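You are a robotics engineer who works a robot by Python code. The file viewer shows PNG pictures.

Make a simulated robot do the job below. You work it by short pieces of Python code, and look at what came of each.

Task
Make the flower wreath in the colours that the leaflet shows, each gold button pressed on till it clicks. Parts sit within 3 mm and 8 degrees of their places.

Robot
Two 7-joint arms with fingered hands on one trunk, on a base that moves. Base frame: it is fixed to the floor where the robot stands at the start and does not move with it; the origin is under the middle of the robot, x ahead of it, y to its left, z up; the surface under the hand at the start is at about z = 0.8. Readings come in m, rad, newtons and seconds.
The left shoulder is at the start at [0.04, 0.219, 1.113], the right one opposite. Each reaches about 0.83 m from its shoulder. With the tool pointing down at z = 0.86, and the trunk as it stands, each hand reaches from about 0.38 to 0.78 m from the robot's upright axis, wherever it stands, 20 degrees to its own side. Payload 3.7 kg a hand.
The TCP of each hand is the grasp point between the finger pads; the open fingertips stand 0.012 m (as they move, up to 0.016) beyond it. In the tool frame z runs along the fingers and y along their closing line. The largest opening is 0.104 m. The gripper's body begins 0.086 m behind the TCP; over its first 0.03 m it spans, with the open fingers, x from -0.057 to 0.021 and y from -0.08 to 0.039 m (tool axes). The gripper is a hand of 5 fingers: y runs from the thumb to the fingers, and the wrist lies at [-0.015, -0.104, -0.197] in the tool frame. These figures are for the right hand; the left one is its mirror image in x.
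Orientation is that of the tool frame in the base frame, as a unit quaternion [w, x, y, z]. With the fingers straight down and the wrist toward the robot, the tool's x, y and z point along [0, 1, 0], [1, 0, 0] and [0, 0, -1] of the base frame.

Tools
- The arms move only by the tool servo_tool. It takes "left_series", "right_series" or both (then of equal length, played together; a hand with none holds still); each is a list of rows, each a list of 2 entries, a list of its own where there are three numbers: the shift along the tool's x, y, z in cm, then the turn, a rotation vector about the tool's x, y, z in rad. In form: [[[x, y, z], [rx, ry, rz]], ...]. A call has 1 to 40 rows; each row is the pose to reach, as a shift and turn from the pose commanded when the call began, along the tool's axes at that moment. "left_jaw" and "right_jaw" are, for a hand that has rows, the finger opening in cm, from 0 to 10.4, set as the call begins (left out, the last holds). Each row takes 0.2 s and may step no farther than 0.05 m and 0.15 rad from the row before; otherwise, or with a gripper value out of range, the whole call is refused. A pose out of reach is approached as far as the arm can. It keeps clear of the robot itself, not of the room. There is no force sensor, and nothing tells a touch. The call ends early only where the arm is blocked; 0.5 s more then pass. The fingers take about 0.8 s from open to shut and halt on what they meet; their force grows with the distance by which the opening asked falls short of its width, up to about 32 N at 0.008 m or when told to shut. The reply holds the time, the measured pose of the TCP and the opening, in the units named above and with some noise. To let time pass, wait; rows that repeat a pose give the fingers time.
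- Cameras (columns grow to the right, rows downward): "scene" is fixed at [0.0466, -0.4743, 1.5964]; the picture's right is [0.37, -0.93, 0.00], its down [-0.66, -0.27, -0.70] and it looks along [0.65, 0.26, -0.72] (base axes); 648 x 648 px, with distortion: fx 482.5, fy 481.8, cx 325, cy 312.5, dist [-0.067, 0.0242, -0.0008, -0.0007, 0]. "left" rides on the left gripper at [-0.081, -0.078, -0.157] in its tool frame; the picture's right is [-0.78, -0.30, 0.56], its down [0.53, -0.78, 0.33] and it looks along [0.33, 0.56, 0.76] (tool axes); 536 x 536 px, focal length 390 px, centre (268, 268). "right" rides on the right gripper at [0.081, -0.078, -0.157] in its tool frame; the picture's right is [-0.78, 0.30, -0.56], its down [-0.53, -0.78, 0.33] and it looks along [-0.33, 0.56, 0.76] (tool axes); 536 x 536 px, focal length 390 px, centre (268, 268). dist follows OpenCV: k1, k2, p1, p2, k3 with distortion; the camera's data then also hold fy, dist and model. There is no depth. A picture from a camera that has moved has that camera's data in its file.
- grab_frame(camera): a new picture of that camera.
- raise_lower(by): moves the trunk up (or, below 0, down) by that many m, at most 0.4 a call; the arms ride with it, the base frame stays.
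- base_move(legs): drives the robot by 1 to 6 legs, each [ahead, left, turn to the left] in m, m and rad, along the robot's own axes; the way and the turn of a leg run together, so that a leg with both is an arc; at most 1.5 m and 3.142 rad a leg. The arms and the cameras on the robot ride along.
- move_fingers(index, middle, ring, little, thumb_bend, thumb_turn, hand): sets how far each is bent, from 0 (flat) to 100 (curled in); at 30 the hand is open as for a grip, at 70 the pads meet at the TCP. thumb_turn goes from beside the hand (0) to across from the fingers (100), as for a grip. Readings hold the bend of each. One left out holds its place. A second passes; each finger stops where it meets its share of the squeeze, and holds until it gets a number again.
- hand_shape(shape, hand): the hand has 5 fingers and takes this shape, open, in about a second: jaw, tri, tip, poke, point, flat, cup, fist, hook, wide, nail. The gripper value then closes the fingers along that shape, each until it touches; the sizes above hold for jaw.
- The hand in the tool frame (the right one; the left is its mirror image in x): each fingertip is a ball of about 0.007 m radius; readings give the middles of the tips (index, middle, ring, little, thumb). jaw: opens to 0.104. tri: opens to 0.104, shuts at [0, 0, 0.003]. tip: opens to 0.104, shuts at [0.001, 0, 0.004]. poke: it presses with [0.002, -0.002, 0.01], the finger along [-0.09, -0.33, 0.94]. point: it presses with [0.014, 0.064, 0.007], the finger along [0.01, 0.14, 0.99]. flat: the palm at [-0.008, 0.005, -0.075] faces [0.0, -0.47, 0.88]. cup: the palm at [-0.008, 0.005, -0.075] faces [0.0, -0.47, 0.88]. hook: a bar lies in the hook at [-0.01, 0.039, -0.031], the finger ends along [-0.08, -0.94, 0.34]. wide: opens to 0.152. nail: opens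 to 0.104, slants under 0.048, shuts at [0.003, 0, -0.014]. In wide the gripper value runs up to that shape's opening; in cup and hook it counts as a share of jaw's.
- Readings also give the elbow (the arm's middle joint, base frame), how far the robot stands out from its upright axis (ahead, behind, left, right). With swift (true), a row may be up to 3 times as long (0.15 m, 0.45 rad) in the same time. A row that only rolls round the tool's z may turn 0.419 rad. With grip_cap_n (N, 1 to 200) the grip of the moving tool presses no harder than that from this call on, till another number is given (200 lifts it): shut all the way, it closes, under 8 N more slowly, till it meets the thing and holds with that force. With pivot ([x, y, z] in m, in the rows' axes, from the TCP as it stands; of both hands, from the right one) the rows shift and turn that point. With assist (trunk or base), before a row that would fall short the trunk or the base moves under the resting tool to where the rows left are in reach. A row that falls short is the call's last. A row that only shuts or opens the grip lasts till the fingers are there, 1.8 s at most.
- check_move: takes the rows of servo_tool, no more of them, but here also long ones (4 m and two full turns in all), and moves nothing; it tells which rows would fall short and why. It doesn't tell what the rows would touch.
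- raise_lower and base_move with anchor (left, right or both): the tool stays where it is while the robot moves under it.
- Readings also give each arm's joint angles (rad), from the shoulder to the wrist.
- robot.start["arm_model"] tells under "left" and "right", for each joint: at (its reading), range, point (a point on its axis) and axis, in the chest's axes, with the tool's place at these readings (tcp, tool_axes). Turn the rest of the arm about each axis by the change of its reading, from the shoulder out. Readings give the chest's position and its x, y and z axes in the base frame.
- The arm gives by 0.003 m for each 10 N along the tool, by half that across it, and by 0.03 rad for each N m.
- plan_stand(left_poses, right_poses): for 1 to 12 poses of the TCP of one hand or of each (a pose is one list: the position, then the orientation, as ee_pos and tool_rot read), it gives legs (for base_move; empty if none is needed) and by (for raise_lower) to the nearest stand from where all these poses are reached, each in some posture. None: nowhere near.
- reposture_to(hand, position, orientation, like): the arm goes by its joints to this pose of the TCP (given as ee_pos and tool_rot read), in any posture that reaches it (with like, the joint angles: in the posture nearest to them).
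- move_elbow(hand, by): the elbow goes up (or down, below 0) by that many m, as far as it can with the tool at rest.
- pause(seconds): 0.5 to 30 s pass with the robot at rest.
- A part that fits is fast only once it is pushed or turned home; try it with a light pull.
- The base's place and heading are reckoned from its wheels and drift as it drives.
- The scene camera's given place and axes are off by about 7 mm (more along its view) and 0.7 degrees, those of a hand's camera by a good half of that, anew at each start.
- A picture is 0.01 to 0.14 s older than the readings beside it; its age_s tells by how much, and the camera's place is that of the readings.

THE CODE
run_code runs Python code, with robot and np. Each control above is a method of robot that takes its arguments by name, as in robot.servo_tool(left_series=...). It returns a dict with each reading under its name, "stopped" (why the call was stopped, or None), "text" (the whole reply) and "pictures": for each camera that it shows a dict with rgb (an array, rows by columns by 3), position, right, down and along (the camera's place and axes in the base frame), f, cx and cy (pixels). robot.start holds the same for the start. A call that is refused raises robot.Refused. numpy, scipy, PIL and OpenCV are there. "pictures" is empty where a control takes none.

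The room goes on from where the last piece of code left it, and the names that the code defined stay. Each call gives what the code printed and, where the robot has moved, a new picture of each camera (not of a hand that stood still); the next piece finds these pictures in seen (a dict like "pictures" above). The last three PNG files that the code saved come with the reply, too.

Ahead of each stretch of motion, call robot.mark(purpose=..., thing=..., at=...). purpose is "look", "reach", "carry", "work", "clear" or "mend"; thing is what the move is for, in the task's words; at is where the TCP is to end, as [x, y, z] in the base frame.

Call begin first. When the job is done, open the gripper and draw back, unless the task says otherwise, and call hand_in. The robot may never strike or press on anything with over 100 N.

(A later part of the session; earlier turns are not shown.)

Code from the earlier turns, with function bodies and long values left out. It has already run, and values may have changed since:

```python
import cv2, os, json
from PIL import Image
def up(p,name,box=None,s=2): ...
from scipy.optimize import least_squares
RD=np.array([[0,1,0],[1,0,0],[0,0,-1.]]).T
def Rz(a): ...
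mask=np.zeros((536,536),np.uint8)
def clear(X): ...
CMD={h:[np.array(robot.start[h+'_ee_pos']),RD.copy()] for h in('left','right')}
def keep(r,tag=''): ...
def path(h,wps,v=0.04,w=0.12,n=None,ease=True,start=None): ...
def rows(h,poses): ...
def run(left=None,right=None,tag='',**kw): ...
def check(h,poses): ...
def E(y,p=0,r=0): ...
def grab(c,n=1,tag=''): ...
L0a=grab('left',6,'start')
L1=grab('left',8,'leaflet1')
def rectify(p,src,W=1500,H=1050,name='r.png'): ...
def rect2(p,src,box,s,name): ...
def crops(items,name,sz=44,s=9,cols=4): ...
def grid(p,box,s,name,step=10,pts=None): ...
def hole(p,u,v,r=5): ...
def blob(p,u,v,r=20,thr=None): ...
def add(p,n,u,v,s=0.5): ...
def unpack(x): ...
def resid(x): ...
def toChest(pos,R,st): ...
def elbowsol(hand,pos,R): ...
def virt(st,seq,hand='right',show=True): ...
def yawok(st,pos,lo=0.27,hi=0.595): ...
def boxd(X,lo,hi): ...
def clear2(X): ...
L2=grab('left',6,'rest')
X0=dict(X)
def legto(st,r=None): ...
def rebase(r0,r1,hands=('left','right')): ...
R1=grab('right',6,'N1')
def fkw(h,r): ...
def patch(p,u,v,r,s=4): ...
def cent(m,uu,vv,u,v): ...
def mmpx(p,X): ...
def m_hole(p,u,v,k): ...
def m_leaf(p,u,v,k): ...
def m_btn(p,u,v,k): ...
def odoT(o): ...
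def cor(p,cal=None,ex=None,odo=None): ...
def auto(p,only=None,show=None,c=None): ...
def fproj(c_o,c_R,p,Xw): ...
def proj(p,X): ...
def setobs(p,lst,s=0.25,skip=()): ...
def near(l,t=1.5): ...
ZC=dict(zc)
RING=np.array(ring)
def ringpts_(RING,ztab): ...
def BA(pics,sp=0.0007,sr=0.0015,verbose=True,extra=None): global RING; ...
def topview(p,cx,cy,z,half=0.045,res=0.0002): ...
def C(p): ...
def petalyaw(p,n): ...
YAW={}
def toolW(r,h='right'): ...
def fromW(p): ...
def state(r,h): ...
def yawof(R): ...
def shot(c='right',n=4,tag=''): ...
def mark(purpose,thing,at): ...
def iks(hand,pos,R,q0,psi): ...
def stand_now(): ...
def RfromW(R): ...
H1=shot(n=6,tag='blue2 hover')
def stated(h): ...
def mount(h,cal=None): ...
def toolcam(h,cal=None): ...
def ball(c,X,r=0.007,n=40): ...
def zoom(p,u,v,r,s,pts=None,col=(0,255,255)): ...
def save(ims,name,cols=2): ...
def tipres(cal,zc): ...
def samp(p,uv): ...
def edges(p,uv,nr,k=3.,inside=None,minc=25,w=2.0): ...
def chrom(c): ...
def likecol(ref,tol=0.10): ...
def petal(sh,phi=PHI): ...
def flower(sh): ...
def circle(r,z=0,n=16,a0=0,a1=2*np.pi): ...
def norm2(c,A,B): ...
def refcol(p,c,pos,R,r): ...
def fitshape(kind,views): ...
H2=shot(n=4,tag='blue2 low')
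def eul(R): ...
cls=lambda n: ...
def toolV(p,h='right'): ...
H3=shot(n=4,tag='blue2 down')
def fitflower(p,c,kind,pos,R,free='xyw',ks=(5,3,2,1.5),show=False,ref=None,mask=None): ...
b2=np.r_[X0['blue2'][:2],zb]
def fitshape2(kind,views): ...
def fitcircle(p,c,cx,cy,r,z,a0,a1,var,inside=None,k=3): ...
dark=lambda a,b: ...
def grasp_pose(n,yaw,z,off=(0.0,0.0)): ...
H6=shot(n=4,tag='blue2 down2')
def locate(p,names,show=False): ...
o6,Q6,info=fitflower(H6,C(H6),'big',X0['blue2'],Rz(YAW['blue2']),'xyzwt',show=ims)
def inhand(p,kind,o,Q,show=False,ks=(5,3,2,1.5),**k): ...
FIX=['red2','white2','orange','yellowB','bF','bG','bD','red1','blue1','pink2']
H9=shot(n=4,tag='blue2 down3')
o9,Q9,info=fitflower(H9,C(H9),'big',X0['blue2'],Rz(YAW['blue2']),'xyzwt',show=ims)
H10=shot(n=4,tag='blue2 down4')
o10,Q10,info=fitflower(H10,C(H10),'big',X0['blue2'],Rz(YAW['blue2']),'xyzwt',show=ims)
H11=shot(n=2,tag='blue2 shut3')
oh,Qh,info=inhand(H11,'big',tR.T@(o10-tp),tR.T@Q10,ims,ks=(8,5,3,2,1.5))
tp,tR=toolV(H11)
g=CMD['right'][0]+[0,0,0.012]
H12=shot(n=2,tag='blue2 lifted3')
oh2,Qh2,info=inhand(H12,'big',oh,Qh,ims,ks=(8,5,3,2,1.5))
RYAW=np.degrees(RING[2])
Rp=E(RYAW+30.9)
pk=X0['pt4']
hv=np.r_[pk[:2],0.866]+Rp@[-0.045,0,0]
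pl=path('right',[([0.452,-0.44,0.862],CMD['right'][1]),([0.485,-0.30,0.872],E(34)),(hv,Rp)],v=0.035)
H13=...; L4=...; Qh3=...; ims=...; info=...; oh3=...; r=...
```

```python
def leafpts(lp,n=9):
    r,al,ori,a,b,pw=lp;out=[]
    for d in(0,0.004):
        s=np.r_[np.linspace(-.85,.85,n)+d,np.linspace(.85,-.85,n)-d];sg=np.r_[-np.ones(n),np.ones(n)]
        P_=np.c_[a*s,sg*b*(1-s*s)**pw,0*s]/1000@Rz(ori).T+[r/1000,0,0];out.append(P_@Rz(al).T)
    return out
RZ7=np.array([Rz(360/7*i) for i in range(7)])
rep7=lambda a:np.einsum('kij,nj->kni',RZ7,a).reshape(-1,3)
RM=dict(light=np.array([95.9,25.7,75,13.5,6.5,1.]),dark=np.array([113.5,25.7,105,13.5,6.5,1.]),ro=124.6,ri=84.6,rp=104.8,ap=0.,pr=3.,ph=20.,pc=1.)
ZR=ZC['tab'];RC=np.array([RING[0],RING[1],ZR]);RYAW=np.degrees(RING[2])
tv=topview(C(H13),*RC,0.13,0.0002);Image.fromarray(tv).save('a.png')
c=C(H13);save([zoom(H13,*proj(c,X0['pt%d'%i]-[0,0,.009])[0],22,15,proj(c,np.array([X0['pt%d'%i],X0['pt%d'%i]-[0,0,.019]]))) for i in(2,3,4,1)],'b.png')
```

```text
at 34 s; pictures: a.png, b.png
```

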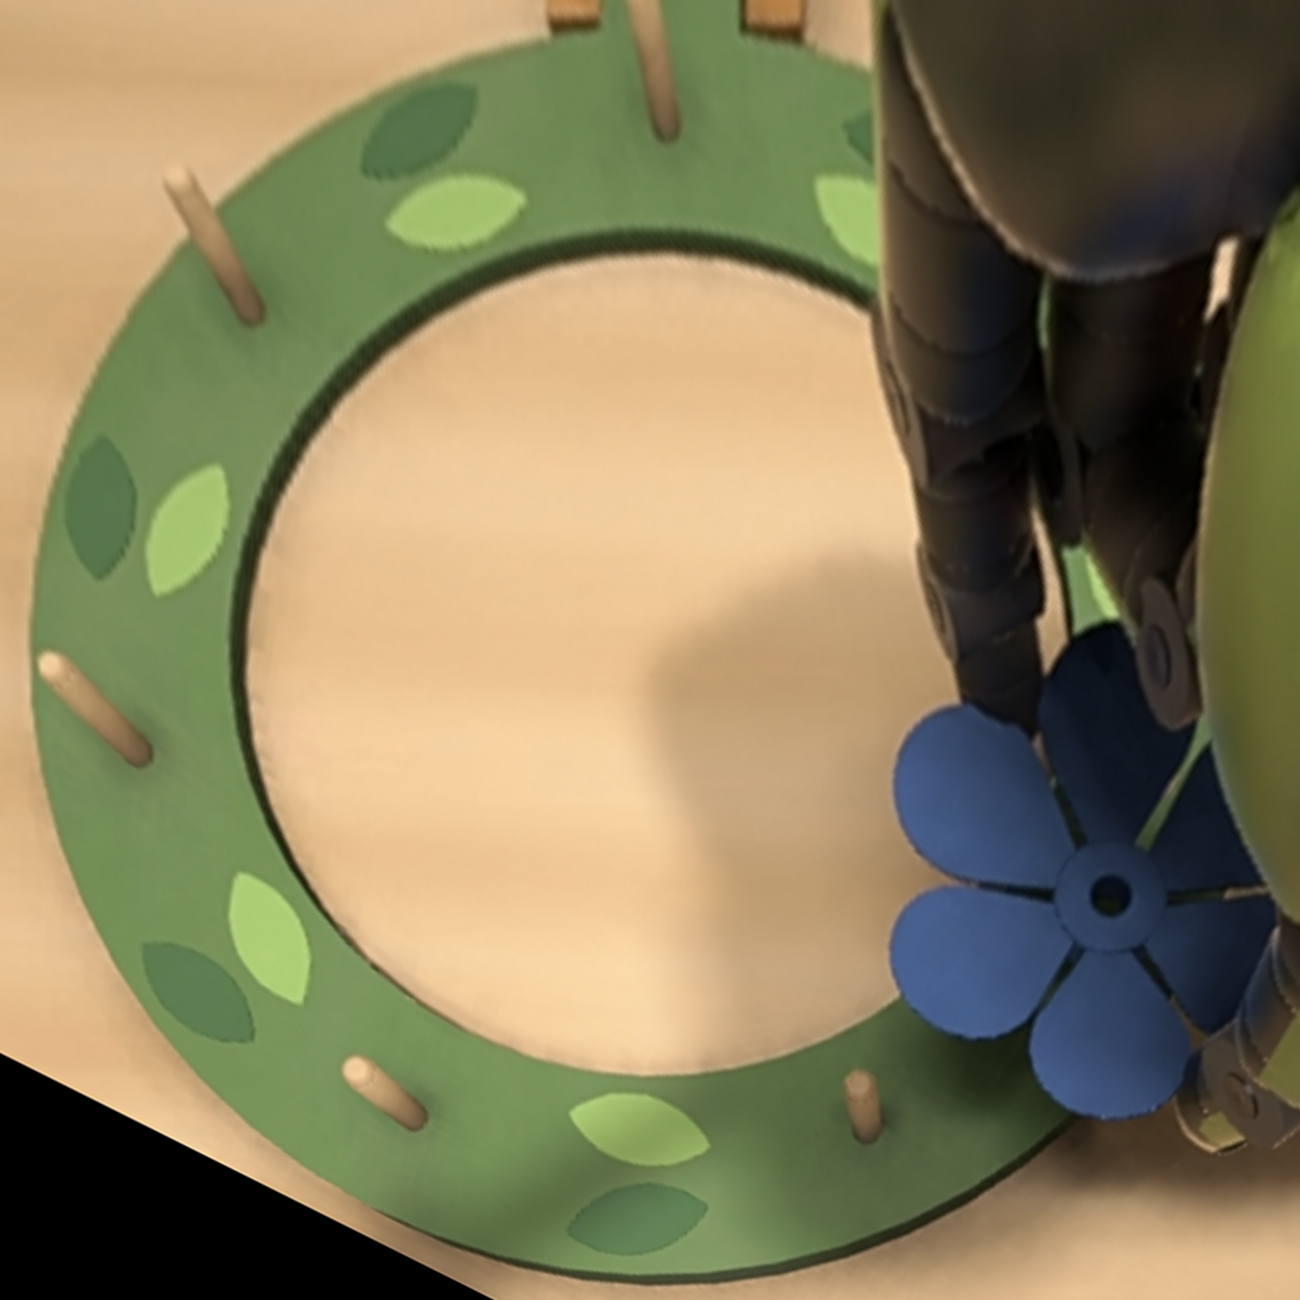

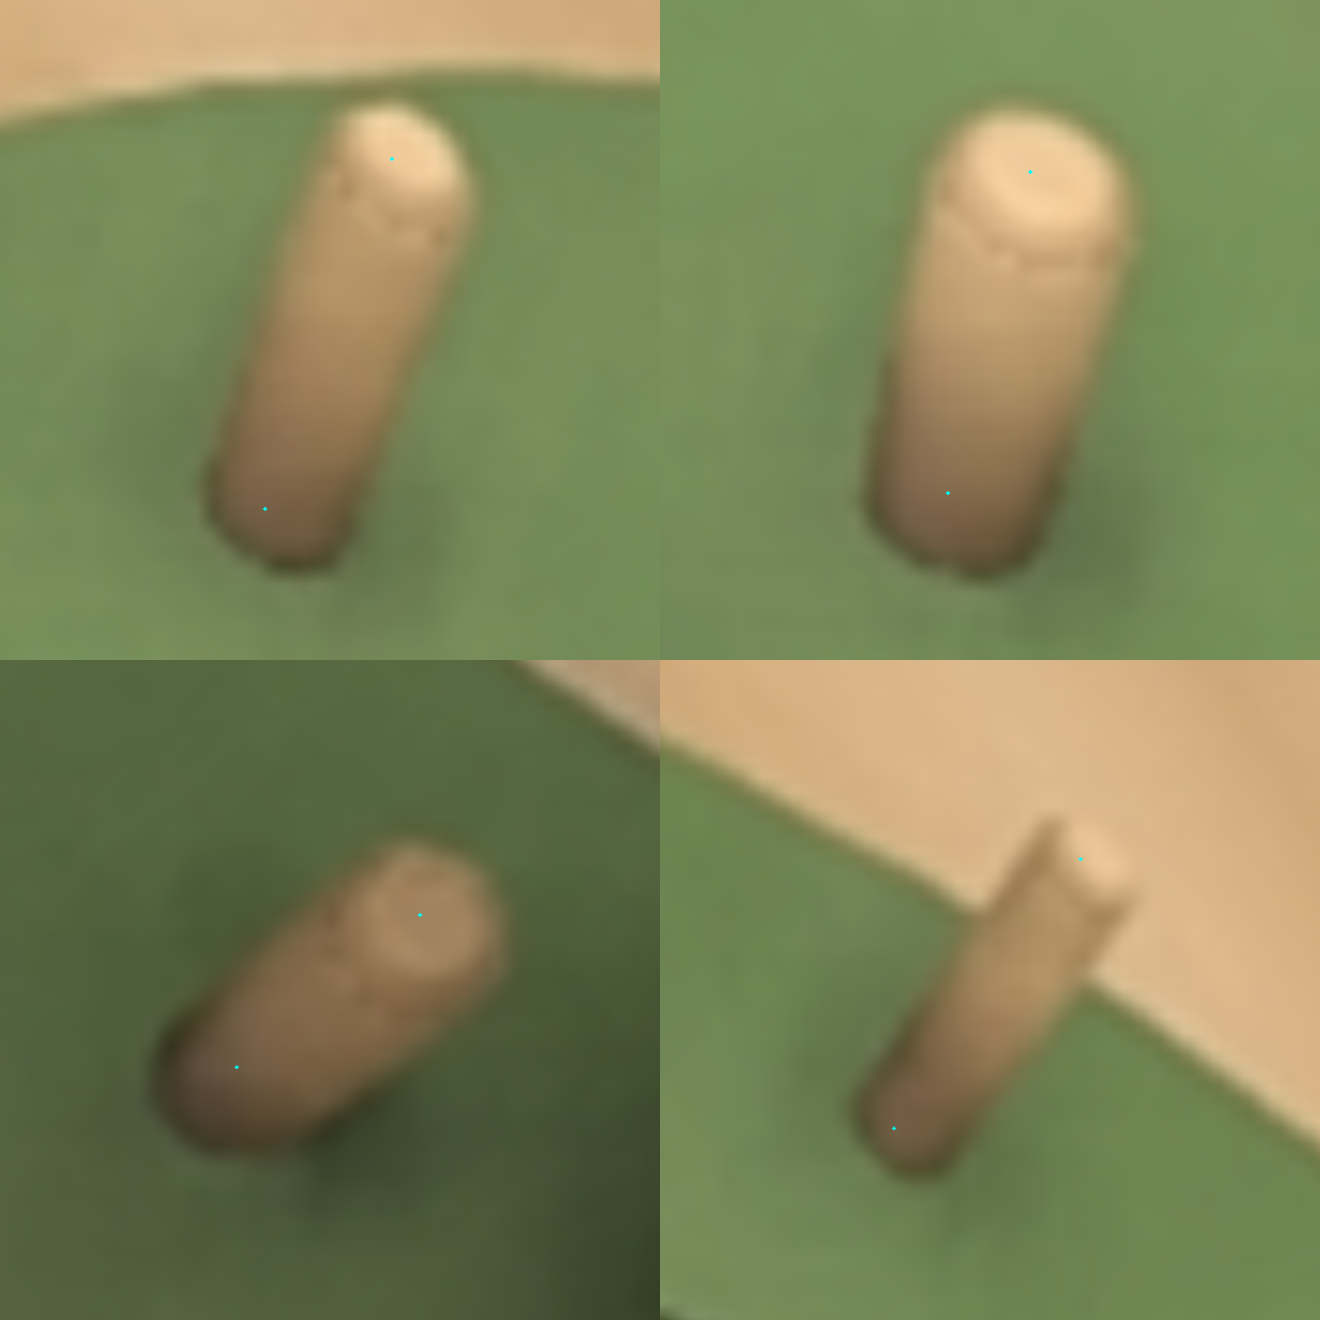

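```python
def revol(prof,n=48):
    t=np.linspace(0,2*np.pi,n,endpoint=False);return np.vstack([np.c_[r*np.cos(t),r*np.sin(t),np.full(n,z)] for r,z in prof])/1000
def silh(c,o,Q,prof,ndir=16,nside=5,side=(0,1)):
    """silhouette of a convex body of revolution: weights on its points, and outward normals"""
    Pn=revol(prof);uv=proj(c,o+Pn@Q.T);n=len(Pn)//len(prof)
    ax=proj(c,o+np.array([[0,0,prof[-1][1]],[0,0,prof[0][1]]])@Q.T/1000);ax=ax[0]-ax[1];a0=np.arctan2(ax[1],ax[0])
    W=[];N=[];K=[]
    for a in a0+(np.arange(ndir)+.5)*2*np.pi/ndir:
        d=np.array([np.cos(a),np.sin(a)]);w=np.zeros(len(Pn));w[(uv@d).argmax()]=1;W.append(w);N.append(d);K.append(1 if np.cos(a-a0)>0 else -1)
    for sg in(1,-1):
        d=np.array([np.cos(a0+sg*np.pi/2),np.sin(a0+sg*np.pi/2)])
        i0=side[0]*n+(uv[side[0]*n:side[0]*n+n]@d).argmax();i1=side[1]*n+(uv[side[1]*n:side[1]*n+n]@d).argmax()
        for t in np.linspace(.15,.9,nside):
            w=np.zeros(len(Pn));w[i0]=1-t;w[i1]=t;W.append(w);N.append(d);K.append(0)
    return np.array(W),np.array(N),np.array(K)
def pegprof(m): return [(m['pr'],0),(m['pr'],m['ph']-1.5),(m['pr']-m['pc'],m['ph'])]
def pegxy(m,i): return Rz(RYAW+m['ap']+360/7*i)@[m['rp']/1000,0,0]+RC
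def flatpts(m):
    l=leafpts(m['light']);d=leafpts(m['dark']);co=circle(m['ro']/1000,0,140);ci=circle(m['ri']/1000,0,100);R=Rz(RYAW)
    return [np.vstack([rep7(l[j]),rep7(d[j]),co[j],ci[j]])@R.T+RC for j in(0,1)]
green=lambda a:np.clip((a[...,1]/(a[...,0]+2)-1.03)/.05,0,1)*(a[...,1]>a[...,2]*1.15)
lum=lambda a:a.sum(-1)
INS=[lambda a,b:green(a)*green(b)*(lum(a)>lum(b)*1.1),lambda a,b:green(a)*green(b)*(a[...,0]<b[...,0]*.93),lambda a,b:green(a)*((green(b)<.5)|(lum(b)<lum(a)*.75)),lambda a,b:green(b)*((green(a)<.5)|(lum(a)<lum(b)*.75))]
woody=lambda a,b:((a[...,0]/(a[...,1]+2)>1.1)&(a[...,0]/(a[...,1]+2)<1.5)&(a[...,2]/(a[...,1]+2)>.6)&(a[...,2]/(a[...,1]+2)<.9))*green(b)
HM={'right':np.zeros((536,536),np.uint8),'left':cv2.dilate(mask,np.ones((7,7))),'scene':np.zeros((648,648),np.uint8)}
cv2.fillPoly(HM['right'],[np.array([[536,235],[410,165],[350,180],[280,235],[255,260],[262,300],[275,380],[200,395],[200,440],[300,465],[420,430],[480,536],[536,536]])],1)
def ringmeas(p,c,m,k,pegs):
    A,B=flatpts(m);uv,nr=norm2(c,A,B);off=np.zeros(len(A));w=off.copy();b=[0,126,252,392,492]
    for j in range(4):
        s=slice(b[j],b[j+1]);off[s],w[s]=edges(p,uv[s],nr[s],k,INS[j],minc=12,w=1.5)
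    w=np.minimum(w*2,1);ui=np.clip(uv,0,p['rgb'].shape[0]-1).astype(int);w*=HM[p['cam']][ui[:,1],ui[:,0]]==0
    out=[(uv+off[:,None]*nr,nr,w)]
    for i in pegs:
        o=pegxy(m,i);W,N,K=silh(c,o,np.eye(3),pegprof(m));uv=proj(c,o+W@revol(pegprof(m)));off,w=edges(p,uv,N,k,woody,minc=15,w=1.5)
        out.append((uv+off[:,None]*N,N,np.minimum(2*w,1),W))
    return out
def ringres(c,m,M,pegs,A=None):
    A=flatpts(m)[0] if A is None else A
    r=[((proj(c,A)-M[0][0])*M[0][1]).sum(1)*M[0][2]];Pn=revol(pegprof(m))
    for i,mm in zip(pegs,M[1:]): r.append(((proj(c,pegxy(m,i)+mm[3]@Pn)-mm[0])*mm[1]).sum(1)*mm[2])
    return np.concatenate(r)
RM.update(light=np.array([95.8,25.7,72,14.3,7.2,.85]),dark=np.array([113.6,25.7,104,14.3,7.2,.85]),ph=19.,pr=2.95,pc=.9)
def vec(m): return np.r_[m['light'],m['dark'],[m[k] for k in('ro','ri','ap','pr','ph')]]
def unvec(x): m=dict(RM);m.update(light=x[:6],dark=x[6:12]);m.update(dict(zip(('ro','ri','ap','pr','ph'),x[12:17])));return m
V=[H13,L4,L2,R1,L0a];x=np.r_[vec(RM),RM['rp'],np.ravel([p.get('ex',np.zeros(6))*1000 for p in V])];pg=range(7)
def un(x): m=unvec(x);m['rp']=x[17];return m,[cor(p,ex=x[18+6*i:24+6*i]/1000) for i,p in enumerate(V)]
for k in(5,3,2,1.5):
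    m,cs=un(x);MM=[ringmeas(p,c,m,k,pg) for p,c in zip(V,cs)]
    def f(x):
        m,cs=un(x);A=flatpts(m)[0]
        return np.concatenate([ringres(c,m,M,pg,A) for c,M in zip(cs,MM)]+[(x[18:].reshape(-1,6)/[1,1,1,2,2,2]).ravel()*.3,np.full(9,(x[0]-95.9)*10),np.full(9,(x[1]-25.714)*10)])
    s=least_squares(f,x,loss='cauchy',f_scale=1 if k>2 else .3,max_nfev=12);x=s.x
RM,cs=un(x);print(RM,x[18:].reshape(-1,6).round(1),np.median(np.abs(s.fun[s.fun!=0])))
for i,p in enumerate(V[:2]): p['ex']=x[18+6*i:24+6*i]/1000
def ringshow(p,name,box=None,s=2.5):
    c=C(p);pts=[proj(c,flatpts(RM)[0])]+[proj(c,pegxy(RM,i)+silh(c,pegxy(RM,i),np.eye(3),pegprof(RM))[0]@revol(pegprof(RM))) for i in range(7)]
    grid(p,box or (0,0,536,536),s,name,0,np.vstack(pts))
ringshow(H13,'a.png',(0,0,380,380),4)
```

```text
{'light': array([95.8997, 25.7142, 78.1766, 14.2698,  6.9247,  0.7967]), 'dark': array([113.8523,  25.7235, 102.1781,  14.3622,   7.1074,   0.7634]), 'ro': np.float64(124.6901583114615), 'ri': np.float64(84.69850077380852), 'rp': np.float64(104.82416749091743), 'ap': np.float64(0.06212279071183368), 'pr': np.float64(2.8476537834971825), 'ph': np.float64(20.215597679747287), 'pc': 0.9} [[ 0.3 -1.3 -0.7 -2.6 -0.2 -4.3]
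 [ 0.2 -0.5  0.  -0.7 -0.6  0.4]
 [ 0.  -0.4 -0.5 -0.3  0.3  0.9]
 [ 0.   0.4 -0.3 -0.3 -0.8 -0.8]
 [-1.2 -0.9  2.  -1.2  0.3 -0.7]] 0.17332104682038185
at 34 s; pictures: a.png
```

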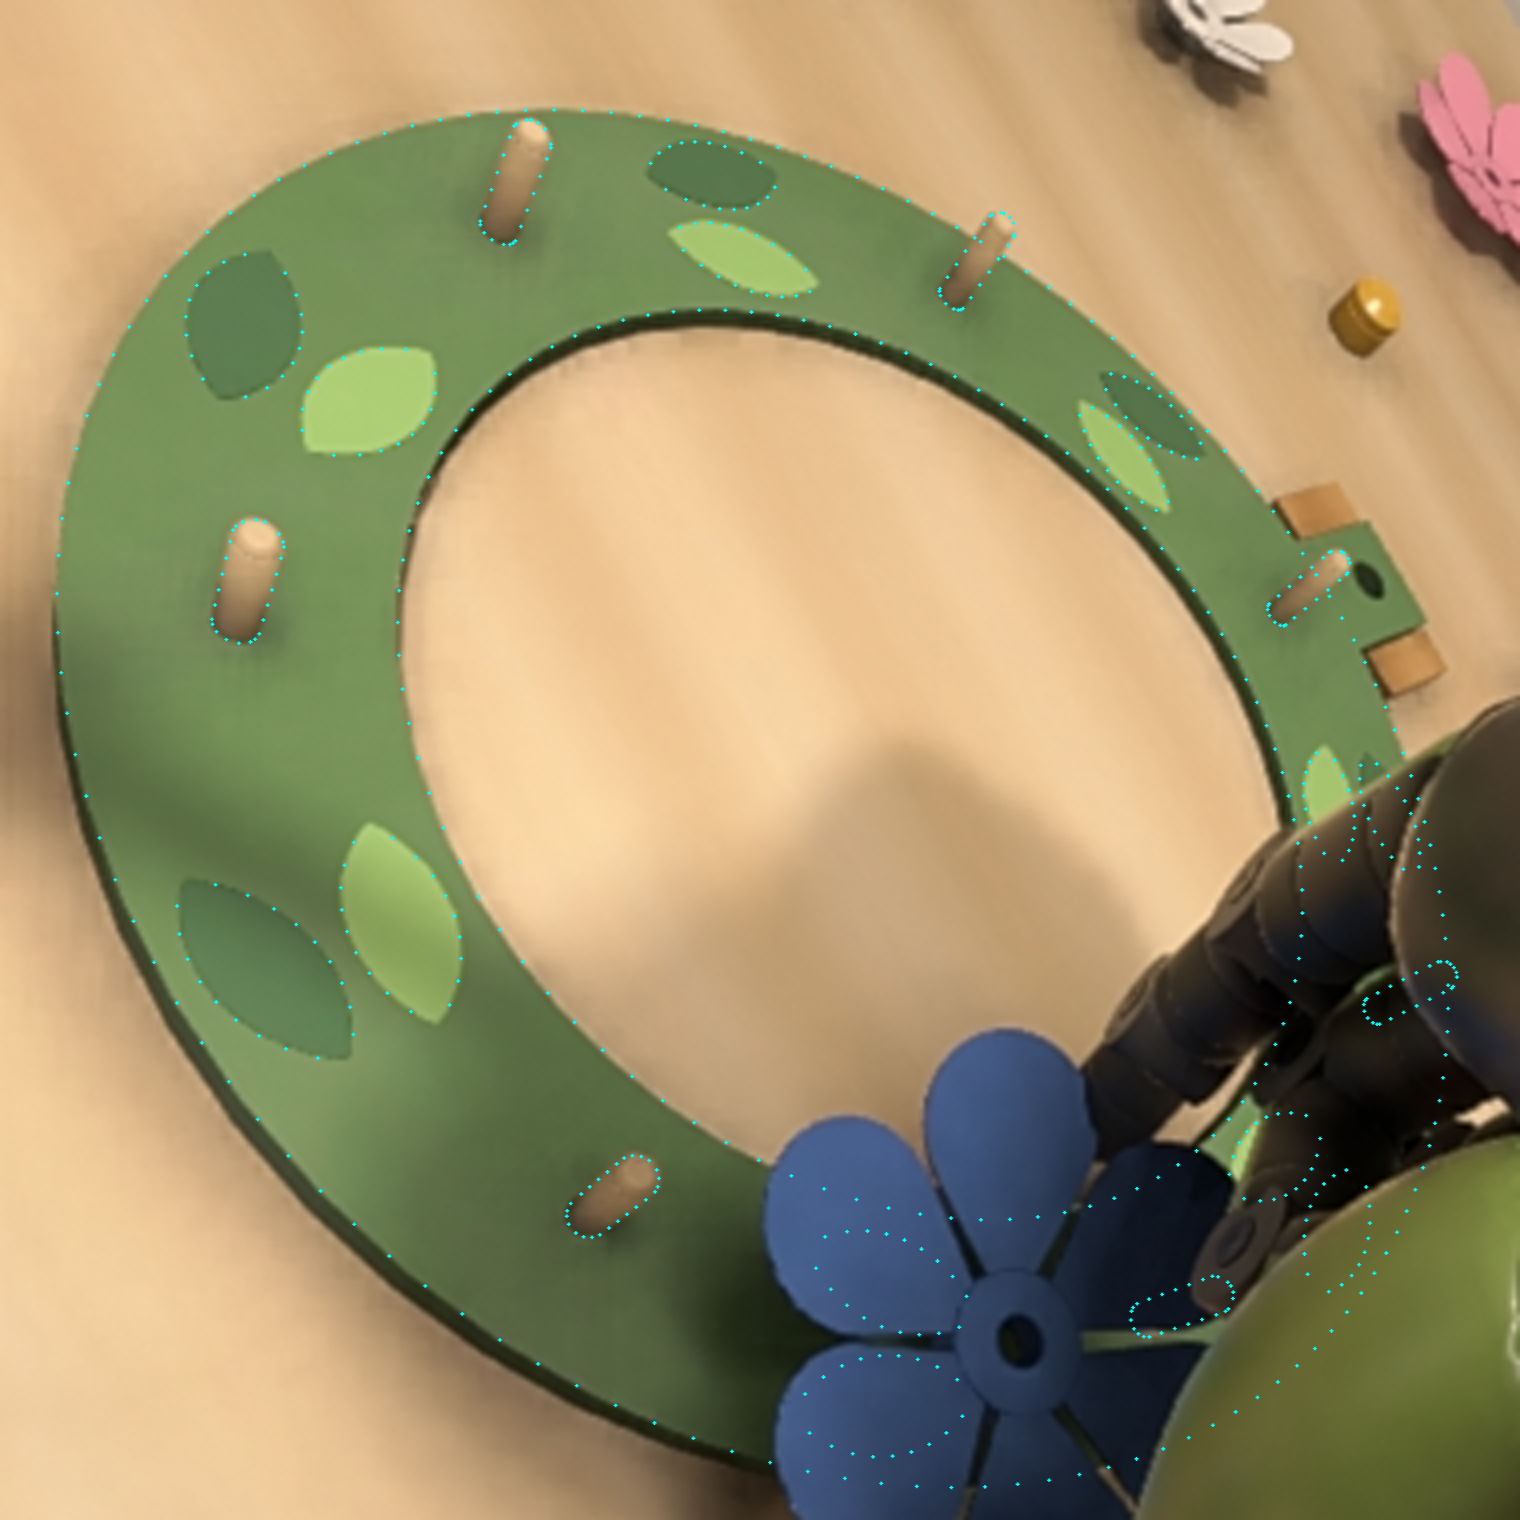

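```python
def locring(p,pegs=range(7),ks=(5,3,2,1.5),pts=(),quiet=False):
    pegs=list(pegs);x=p.get('ex',np.zeros(6))*1000;A=flatpts(RM)[0];ob=None
    for k in ks:
        c=cor(p,ex=x/1000);M=ringmeas(p,c,RM,k,pegs)
        if pts and k<=2:
            p['obs']={};setobs(p,[t for t in auto(p,pts,c=c) if np.hypot(t[4],t[5])<2])
            if p['obs']: ob=np.array(list(p['obs'].values()));Xs=np.array([X0[n] for n in p['obs']])
        def f(x):
            c=cor(p,ex=x/1000);r=[ringres(c,RM,M,pegs,A),x/[1,1,1,2,2,2]*.2]
            if ob is not None: r.append((proj(c,Xs)-ob[:,:2]).ravel())
            return np.concatenate(r)
        s=least_squares(f,x,loss='cauchy',f_scale=1 if k>2 else .3,max_nfev=15);x=s.x
    p['ex']=x/1000;e=s.fun[s.fun!=0]
    if not quiet: print(p['cam'],'ring fit: n',(np.abs(e)<.5).sum(),'of',len(e),'med',np.median(np.abs(e)).round(2),'ex',x.round(1))
def tilt(Q): return np.degrees(Q[:2,2]).round(1)
tp,tR=toolV(H13);om,Qm=tp+tR@oh3,tR@Qh3;print('mono',om,eul(Qm))
os_,Qs,info=fitflower([H13,L4],[C(H13),C(L4)],'big',om,Qm,'xyzwt',ks=(3,2,1.5));print('stereo',os_,eul(Qs),info)
print('tool vs cmd',(tp-CMD['right'][0])*1000)
PEGTOP=ZR+RM['ph']/1000
def wrap(a,m=60): return (a+m/2)%m-m/2
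def aim(o,Q,i,zo,hub=0.005,sym=60,yaw=None,level=0.):
    """command that puts the part's lower hole centre over peg i, its origin at height zo"""
    dy=wrap((RYAW if yaw is None else yaw)-eul(Q)[0],sym);n=Q[:,2];D=Rz(dy)@cv2.Rodrigues(np.cross(n,[0,0,1.])*level)[0]
    bot=o-hub*n;tgt=np.r_[pegxy(RM,i)[:2],zo-hub];p0,R0=CMD['right']
    return tgt+D@(p0-bot),D@R0
g,Rg=aim(os_,Qs,4,PEGTOP+0.008)
mark('carry','big blue flower',g)
r=run(right=path('right',[(g+[0,0,0.004]+Rg@[-0.008,0,0],Rg),(g,Rg)],v=0.015));H14=shot(n=4,tag='blue2 over peg');L5=shot('left',4,'blue2 over peg')
def meas(H,L,kind,oh,Qh,i,pegs,hub=0.005):
    locring(H,pegs);ims=[];oh,Qh,info=inhand(H,kind,oh,Qh,ks=(5,3,2,1.5));tp,tR=toolV(H);o,Q=tp+tR@oh,tR@Qh
    pk=np.r_[pegxy(RM,i)[:2],PEGTOP];print('in hand',(oh*1000).round(1),info);print('mono: bottom-peg',((o-hub*Q[:,2]-pk)*1000).round(2),'yaw',wrap(eul(Q)[0]-RYAW).round(1),'tilt',tilt(Q))
    if L is not None:
        L['ex']=LEX['ex'].copy();locring(L,pegs,ks=(3,2,1.5));LEX['ex']=L['ex']
        o,Q,info=fitflower([H,L],[C(H),C(L)],kind,o,Q,'xyzwt',ks=(3,2,1.5),show=ims);print('stereo: bottom-peg',((o-hub*Q[:,2]-pk)*1000).round(2),'yaw',wrap(eul(Q)[0]-RYAW).round(1),'tilt',tilt(Q),info)
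    else: fitflower(H,C(H),kind,o,Q,'xyzwt',ks=(1.5,),show=ims)
    save(ims,'a.png');return o,Q,oh,Qh
LEX={'ex':L4['ex']}
o,Q,oh,Qh=meas(H14,L5,'big',oh3,Qh3,4,[0,1,2,3])
```

```text
mono [ 0.5122 -0.1603  0.8624] [-1.3 -0.7 -0.8]
stereo [ 0.5119 -0.1602  0.8627] [-1.4 -0.3 -0.6] {'n': 119, 'med': 0.16, 'bias': [0.05, 0.01], 'hole': [[-0.32, -0.07], [-0.4, -0.15]]}
tool vs cmd [-0.9878 -1.1021  0.6107]
right: pos [ 0.4936 -0.1193  0.8513] err(mm) [-1.  -2.8 -0.9] rot err [0.02 0.26 0.27] w 0.0551 q [ 1.28  0.94 -1.52  2.43  0.69 -1.4   1.32] elbow [ 0.45 -0.47  1.05]
   tips [[-0.1, 32.4, 4.5], [-8.1, -3.8, -49.5], [-25.0, -6.6, -57.1], [-36.2, -8.5, -63.0], [-0.9, -38.0, 2.6]] bend [50.0, 94.0, 96.0, 97.0, 47.0, 100.0]
t 35.6 stopped None chest [0.0952, -0.098, 1.1115]
right ring fit: n 320 of 357 med 0.2 ex [ 0.7 -0.4 -0.5 -1.7  0.8 -3. ]
in hand [-0.6 -1.6  4.1] {'n': 42, 'med': 0.12, 'bias': [0.17], 'hole': [[-0.11, -0.11]]}
mono: bottom-peg [ 0.43 -0.52  2.97] yaw 0.1 tilt [-0.8  1. ]
left ring fit: n 416 of 479 med 0.18 ex [ 0.6 -0.5  0.1 -0.5 -1.4 -0.2]
stereo: bottom-peg [-0.23 -0.32  3.78] yaw 0.2 tilt [-0.4  0.7] {'n': 120, 'med': 0.14, 'bias': [-0.07, 0.04], 'hole': [[-0.3, -0.1], [0.04, 0.33]]}
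at 36 s; pictures: scene, right, a.png
```

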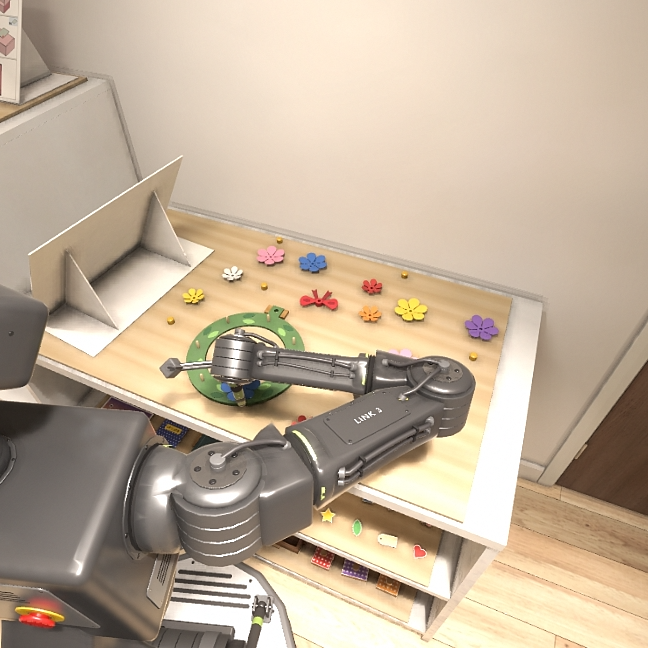

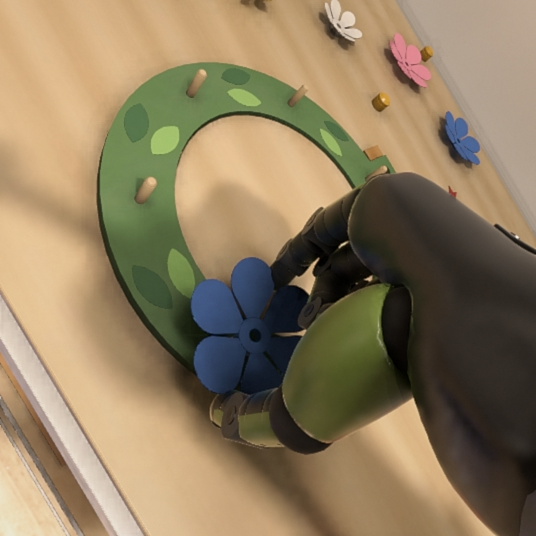

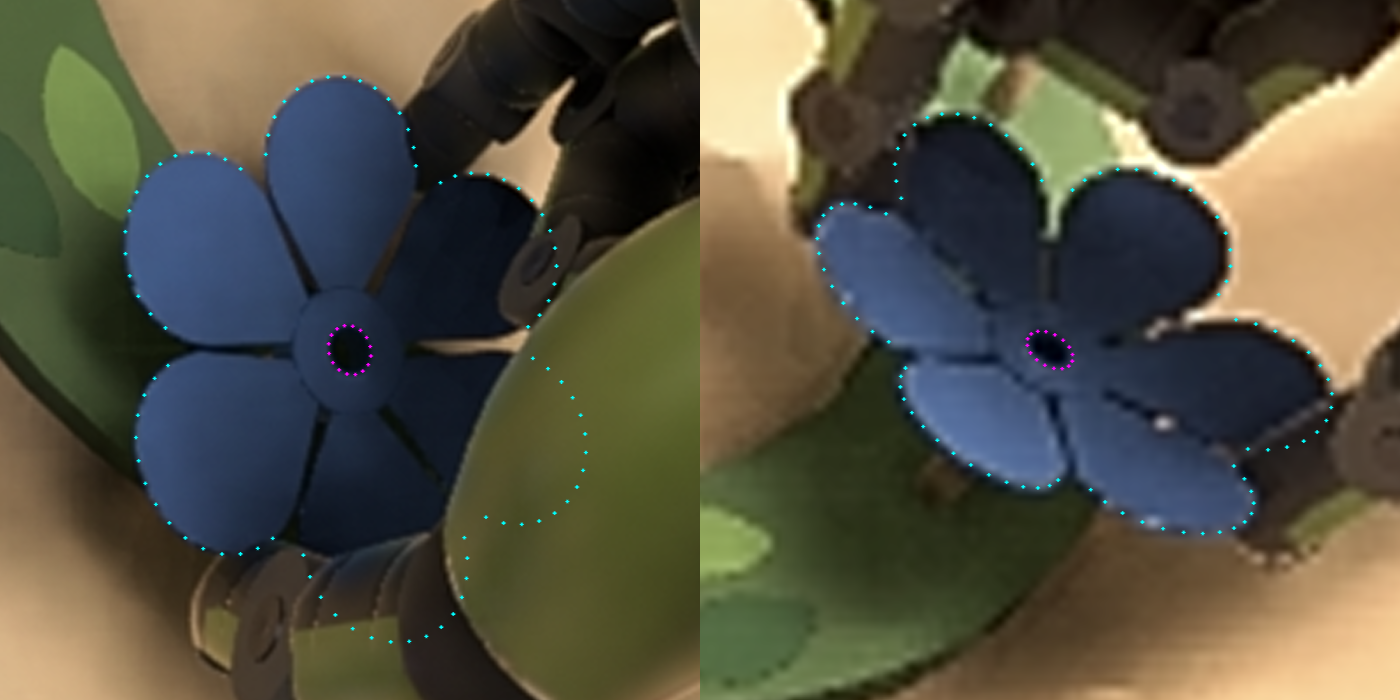

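```python
g,Rg=aim(o,Q,4,PEGTOP-0.002)
p0=CMD['right'][0];g0=np.r_[g[:2],p0[2]-0.001]
mark('carry','big blue flower',g)
r=run(right=[(g0,Rg)]+path('right',[(g,Rg)],v=0.003,start=[g0,Rg],ease=False));H15=shot(n=4,tag='blue2 on peg');L6=shot('left',4,'blue2 on peg')
o,Q,oh,Qh=meas(H15,L6,'big',oh,Qh,4,[0,1,2,3])
```

```text
right: pos [ 0.495  -0.1179  0.8405] err(mm) [ 0.2 -1.8 -1. ] rot err [-0.2   0.12 -0.02] w 0.0547 q [ 1.25  0.93 -1.54  2.42  0.65 -1.39  1.34] elbow [ 0.46 -0.47  1.04]
   tips [[-0.5, 32.0, 4.5], [-8.1, -3.8, -49.5], [-25.0, -6.6, -57.1], [-36.2, -8.5, -63.0], [-0.9, -38.0, 2.6]] bend [50.0, 94.0, 96.0, 97.0, 47.0, 100.0]
t 36.8 stopped None chest [0.0951, -0.098, 1.1115]
right ring fit: n 319 of 357 med 0.23 ex [-1.3 -0.8  0.2 -2.8 -0.6 -2.1]
in hand [-0.5 -2.3  2.9] {'n': 41, 'med': 0.1, 'bias': [0.09], 'hole': [[-0.79, 0.05]]}
mono: bottom-peg [ 0.32  0.27 -5.98] yaw -0.3 tilt [-1.2  3.3]
left ring fit: n 399 of 465 med 0.18 ex [ 0.4 -0.4  0.4 -0.1 -1.2  0.5]
stereo: bottom-peg [ 0.35  0.29 -6.03] yaw -0.3 tilt [-1.4  3.2] {'n': 120, 'med': 0.12, 'bias': [0.05, 0.05], 'hole': [[-0.83, 0.02], [0.11, -0.03]]}
at 37 s; pictures: scene, right, a.png
```

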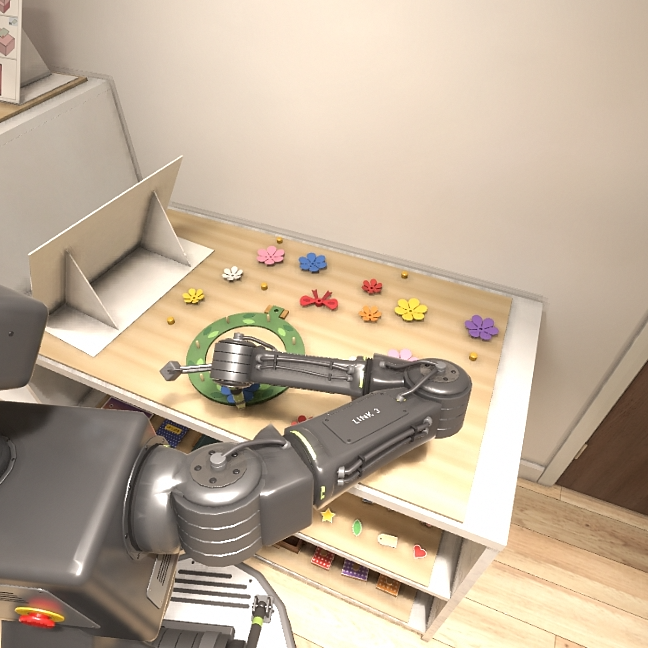

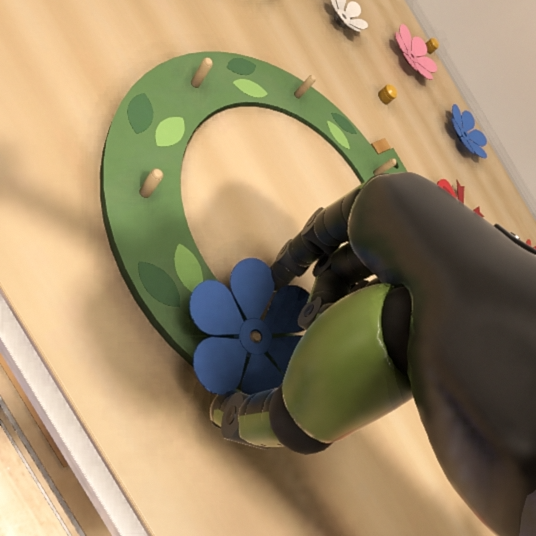

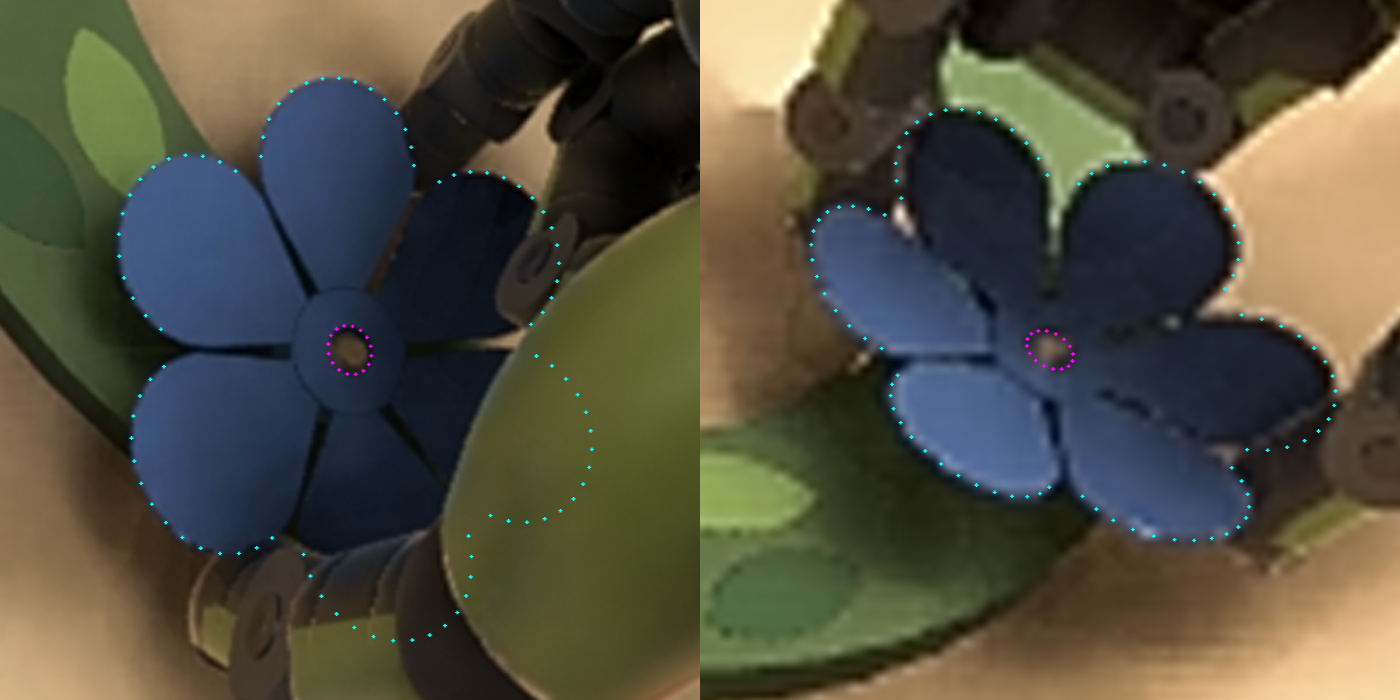

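```python
Rg=CMD['right'][1];g=CMD['right'][0]+[-0.0004,-0.0003,-0.0115]
mark('carry','big blue flower',g)
run(right=path('right',[(g,Rg)],v=0.005,ease=False))
ZG=0.8213   # tool height at which the tips stand on the mat
def leave(to,Rto,via=(),up_=0.035,v=0.04):
    p0,R0=CMD['right']
    return [(p0,R0),(p0+[0,0,0.002],R0)]+path('right',[(p0+[0,0,up_],R0)]+list(via)+[(to,Rto)],v=v,start=[p0+[0,0,0.002],R0])
hv,Rh=grasp_pose('pink2',YAW['pink2']+30,ZG+0.026,(0,0.0012))
pl=leave(hv,Rh,[([0.62,-0.31,0.875],Rh)])
r=check('right',pl)
if 'every row' in r['text']:
    mark('reach','big pink flower',hv)
    r=run(right=pl,right_jaw=7.0,grip_cap_n=10);H16=shot(n=4,tag='pink2 hover');L7=shot('left',4,'1 placed')
    L7['ex']=LEX['ex'].copy();locring(L7,[0,1,2,3,5,6],ks=(3,2,1.5));ims=[]
    o,Q,info=fitflower(L7,C(L7),'big',np.r_[pegxy(RM,4)[:2],ZR+.005],Rz(RYAW),'xyzwt',ks=(4,3,2,1.5),show=ims,mask='nohole');print((o-pegxy(RM,4))*1000,wrap(eul(Q)[0]-RYAW),tilt(Q),info)
    locate(H16,['pink1','blue1','white1','red1','orange','yellowB','bD','bA','bB','bow','white2'])
    for fr in('xyw','xyzwt'):
        o,Q,info=fitflower(H16,C(H16),'big',X0['pink2'],Rz(YAW['pink2']),fr,show=ims);print(o,X0['pink2'],eul(Q),info)
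    print(toolV(H16)[0],CMD['right'][0]);save(ims[:2],'a.png')
```

```text
right: pos [ 0.4953 -0.1188  0.8299] err(mm) [ 0.9 -2.4 -0.1] rot err [-0.14  0.22 -0.02] w 0.0547 q [ 1.22  0.93 -1.55  2.41  0.61 -1.37  1.34] elbow [ 0.46 -0.47  1.04]
   tips [[-0.5, 32.0, 4.5], [-8.1, -3.8, -49.5], [-25.0, -6.6, -57.1], [-36.2, -8.5, -63.0], [-0.9, -38.0, 2.6]] bend [50.0, 94.0, 96.0, 97.0, 47.0, 100.0]
t 37.7 stopped None chest [0.0952, -0.098, 1.1115]
every row is in reach
right fingertips at the last pose, as now bent (base frame): [[0.717, -0.372, 0.843], [0.688, -0.394, 0.896], [0.692, -0.411, 0.904], [0.696, -0.422, 0.91], [0.654, -0.401, 0.844]]
right: pos [ 0.6886 -0.3887  0.8475] err(mm) [ 2.6 -2.2  0.2] rot err [-0.03  0.16  0.18] w 0.0719 q [ 1.22  1.44 -1.4   1.69  1.4  -0.76  0.18] elbow [ 0.34 -0.58  1.1 ]
   tips [[0.0, 42.4, 4.3], [-8.1, -3.8, -46.5], [-25.4, -7.4, -56.2], [-37.3, -7.8, -61.6], [0.2, -43.0, 2.5]] bend [43.0, 93.0, 95.0, 96.0, 42.0, 100.0]
t 42.1 stopped None chest [0.0945, -0.1008, 1.113]
left ring fit: n 465 of 522 med 0.17 ex [ 0.5 -0.4 -0.8  2.6  0.6  0.5]
[ 1.2619 -1.9589  4.5147] -0.583008489362669 [-0.1  0.1] {'n': 87, 'med': 0.11, 'bias': [0.11], 'hole': [None]}
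located ['red1', 'orange', 'bD', 'white2'] [-0.3  0.1 -1.4 -0.3 -0.2  0. ] 0.13
[ 0.6851 -0.387   0.8174] [ 0.6849 -0.387   0.8174] [-5.2  0.   0. ] {'n': 76, 'med': 0.12, 'bias': [0.03], 'hole': [[0.18, -0.13]]}
[ 0.6856 -0.3872  0.8164] [ 0.6849 -0.387   0.8174] [-5.2 -0.3  0.1] {'n': 76, 'med': 0.11, 'bias': [0.21], 'hole': [[0.13, -0.16]]}
[ 0.6871 -0.3881  0.8483] [ 0.686  -0.3865  0.8473]
at 42 s; pictures: scene, right, a.png
```

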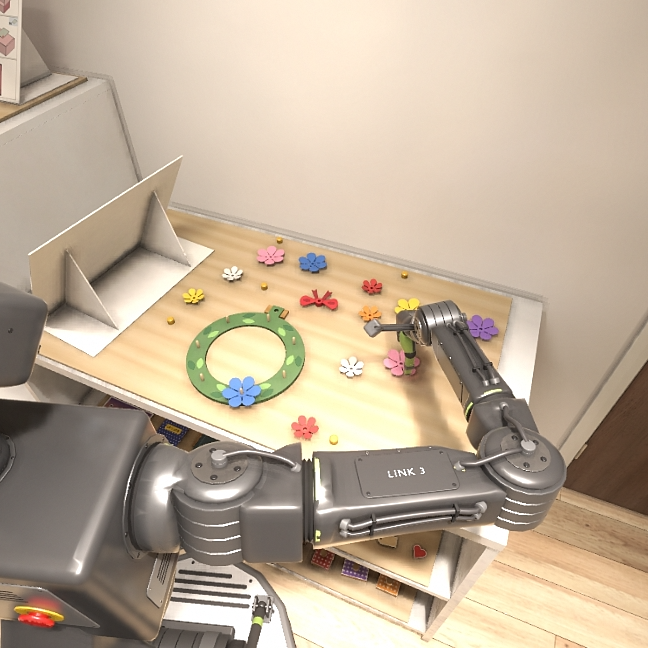

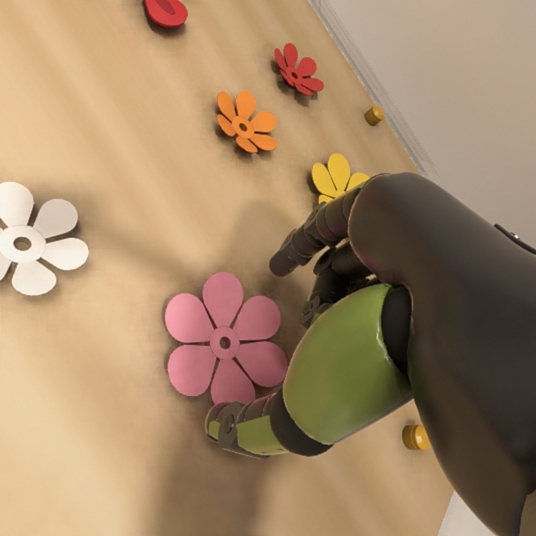

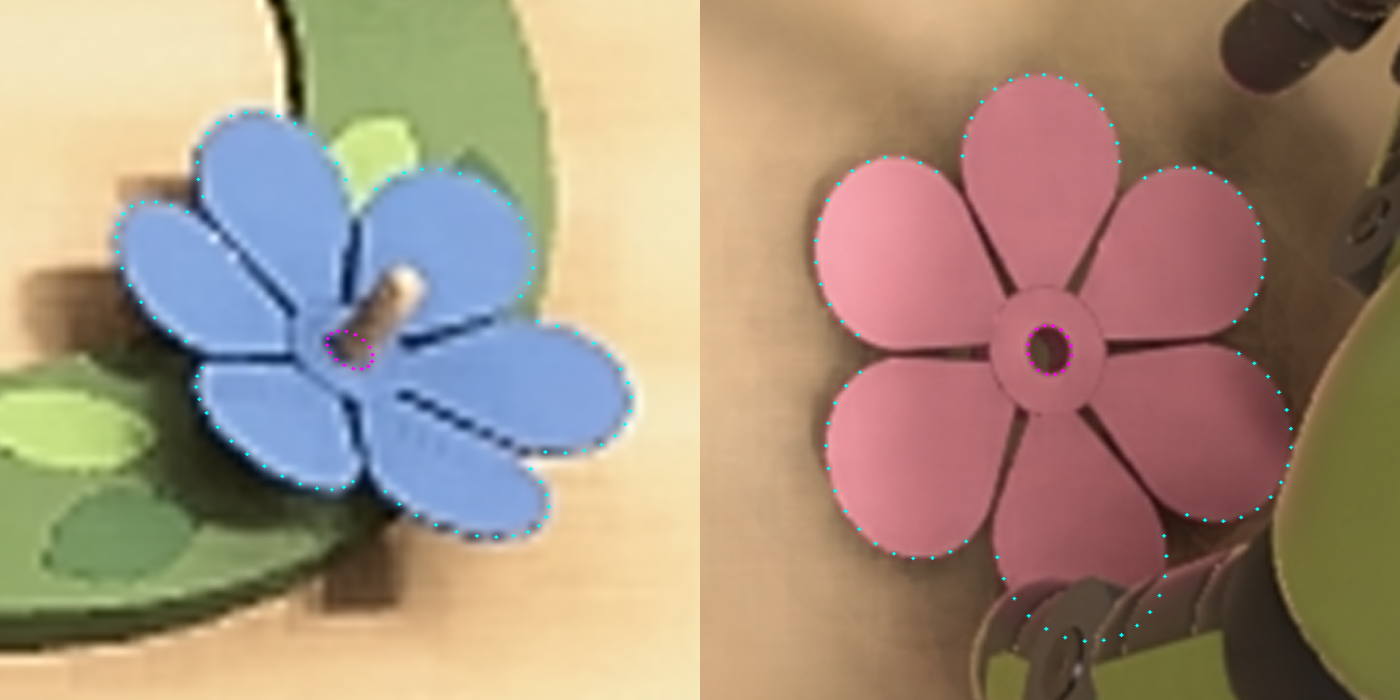

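```python
zb=ZC['big'];fl=lambda o:np.r_[o[:2],zb]
fitshape2('big',[(H1,X0['blue2o'],17.5),(H2,fl(b2),18),(H3,fl(b2),18),(H6,fl(o6),6.3),(H9,fl(o9),6.5),(H10,fl(o9),6.5),(H16,X0['pink2'],-5.2),(L2,X0['blue2o'],17.5),(L0a,X0['pink1'],YAW['pink1']),(L1,X0['pink1'],YAW['pink1'])])
for p,o_,y in((H9,o9,6.5),(H10,o9,6.5),(H11,o9,6.5),(H16,X0['pink2'],-5.2)):
    o,Q,info=fitflower(p,C(p),'big',fl(o_),Rz(y),'xyzwt',ks=(2,1.5));tp,tR=toolV(p);print(o,eul(Q),info,tp[2].round(4),(tR.T@(o-tp)*1000).round(2))
```

```text
big [25.0352 12.6646  0.1912 -0.0976  3.346   0.241  -0.0006] [[-0.16, 0.04, -0.18, 0.04], [-0.29, 0.17, 0.06, -0.05], [-0.37, 0.16, 0.0, 0.05], [-0.83, 0.05, -0.04, 0.05], [-0.73, 0.03, 0.14, 0.02], [-0.75, -0.04, 0.03, 0.09], [0.16, -0.0, -0.02, 0.12], [0.15, -0.3, -0.1, 0.0], [0.18, 0.01, 0.13, 0.09], [0.16, 0.08, 0.25, 0.09]] 0.09877977990138376
[ 0.4468 -0.4695  0.8168] [ 6.7 -0.3  0.3] {'n': 52, 'med': 0.08, 'bias': [0.13], 'hole': [[-0.03, -0.04]]} 0.8217 [-0.39 -1.04  4.89]
[ 0.4469 -0.4696  0.8166] [ 6.7 -0.5  0.5] {'n': 53, 'med': 0.11, 'bias': [0.21], 'hole': [[-0.1, -0.02]]} 0.8208 [-0.44 -1.17  4.19]
[ 0.4468 -0.4695  0.8168] [ 5.7 -0.6  0.1] {'n': 51, 'med': 0.13, 'bias': [0.12], 'hole': [[-0.14, -0.13]]} 0.8215 [-0.22 -1.66  4.64]
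[ 0.6853 -0.3871  0.8171] [-5.2 -0.3  0.1] {'n': 77, 'med': 0.1, 'bias': [0.15], 'hole': [[0.19, -0.16]]} 0.8483 [ 1.65 -1.16 31.18]
at 42 s; pictures: none, as the robot has not moved
```

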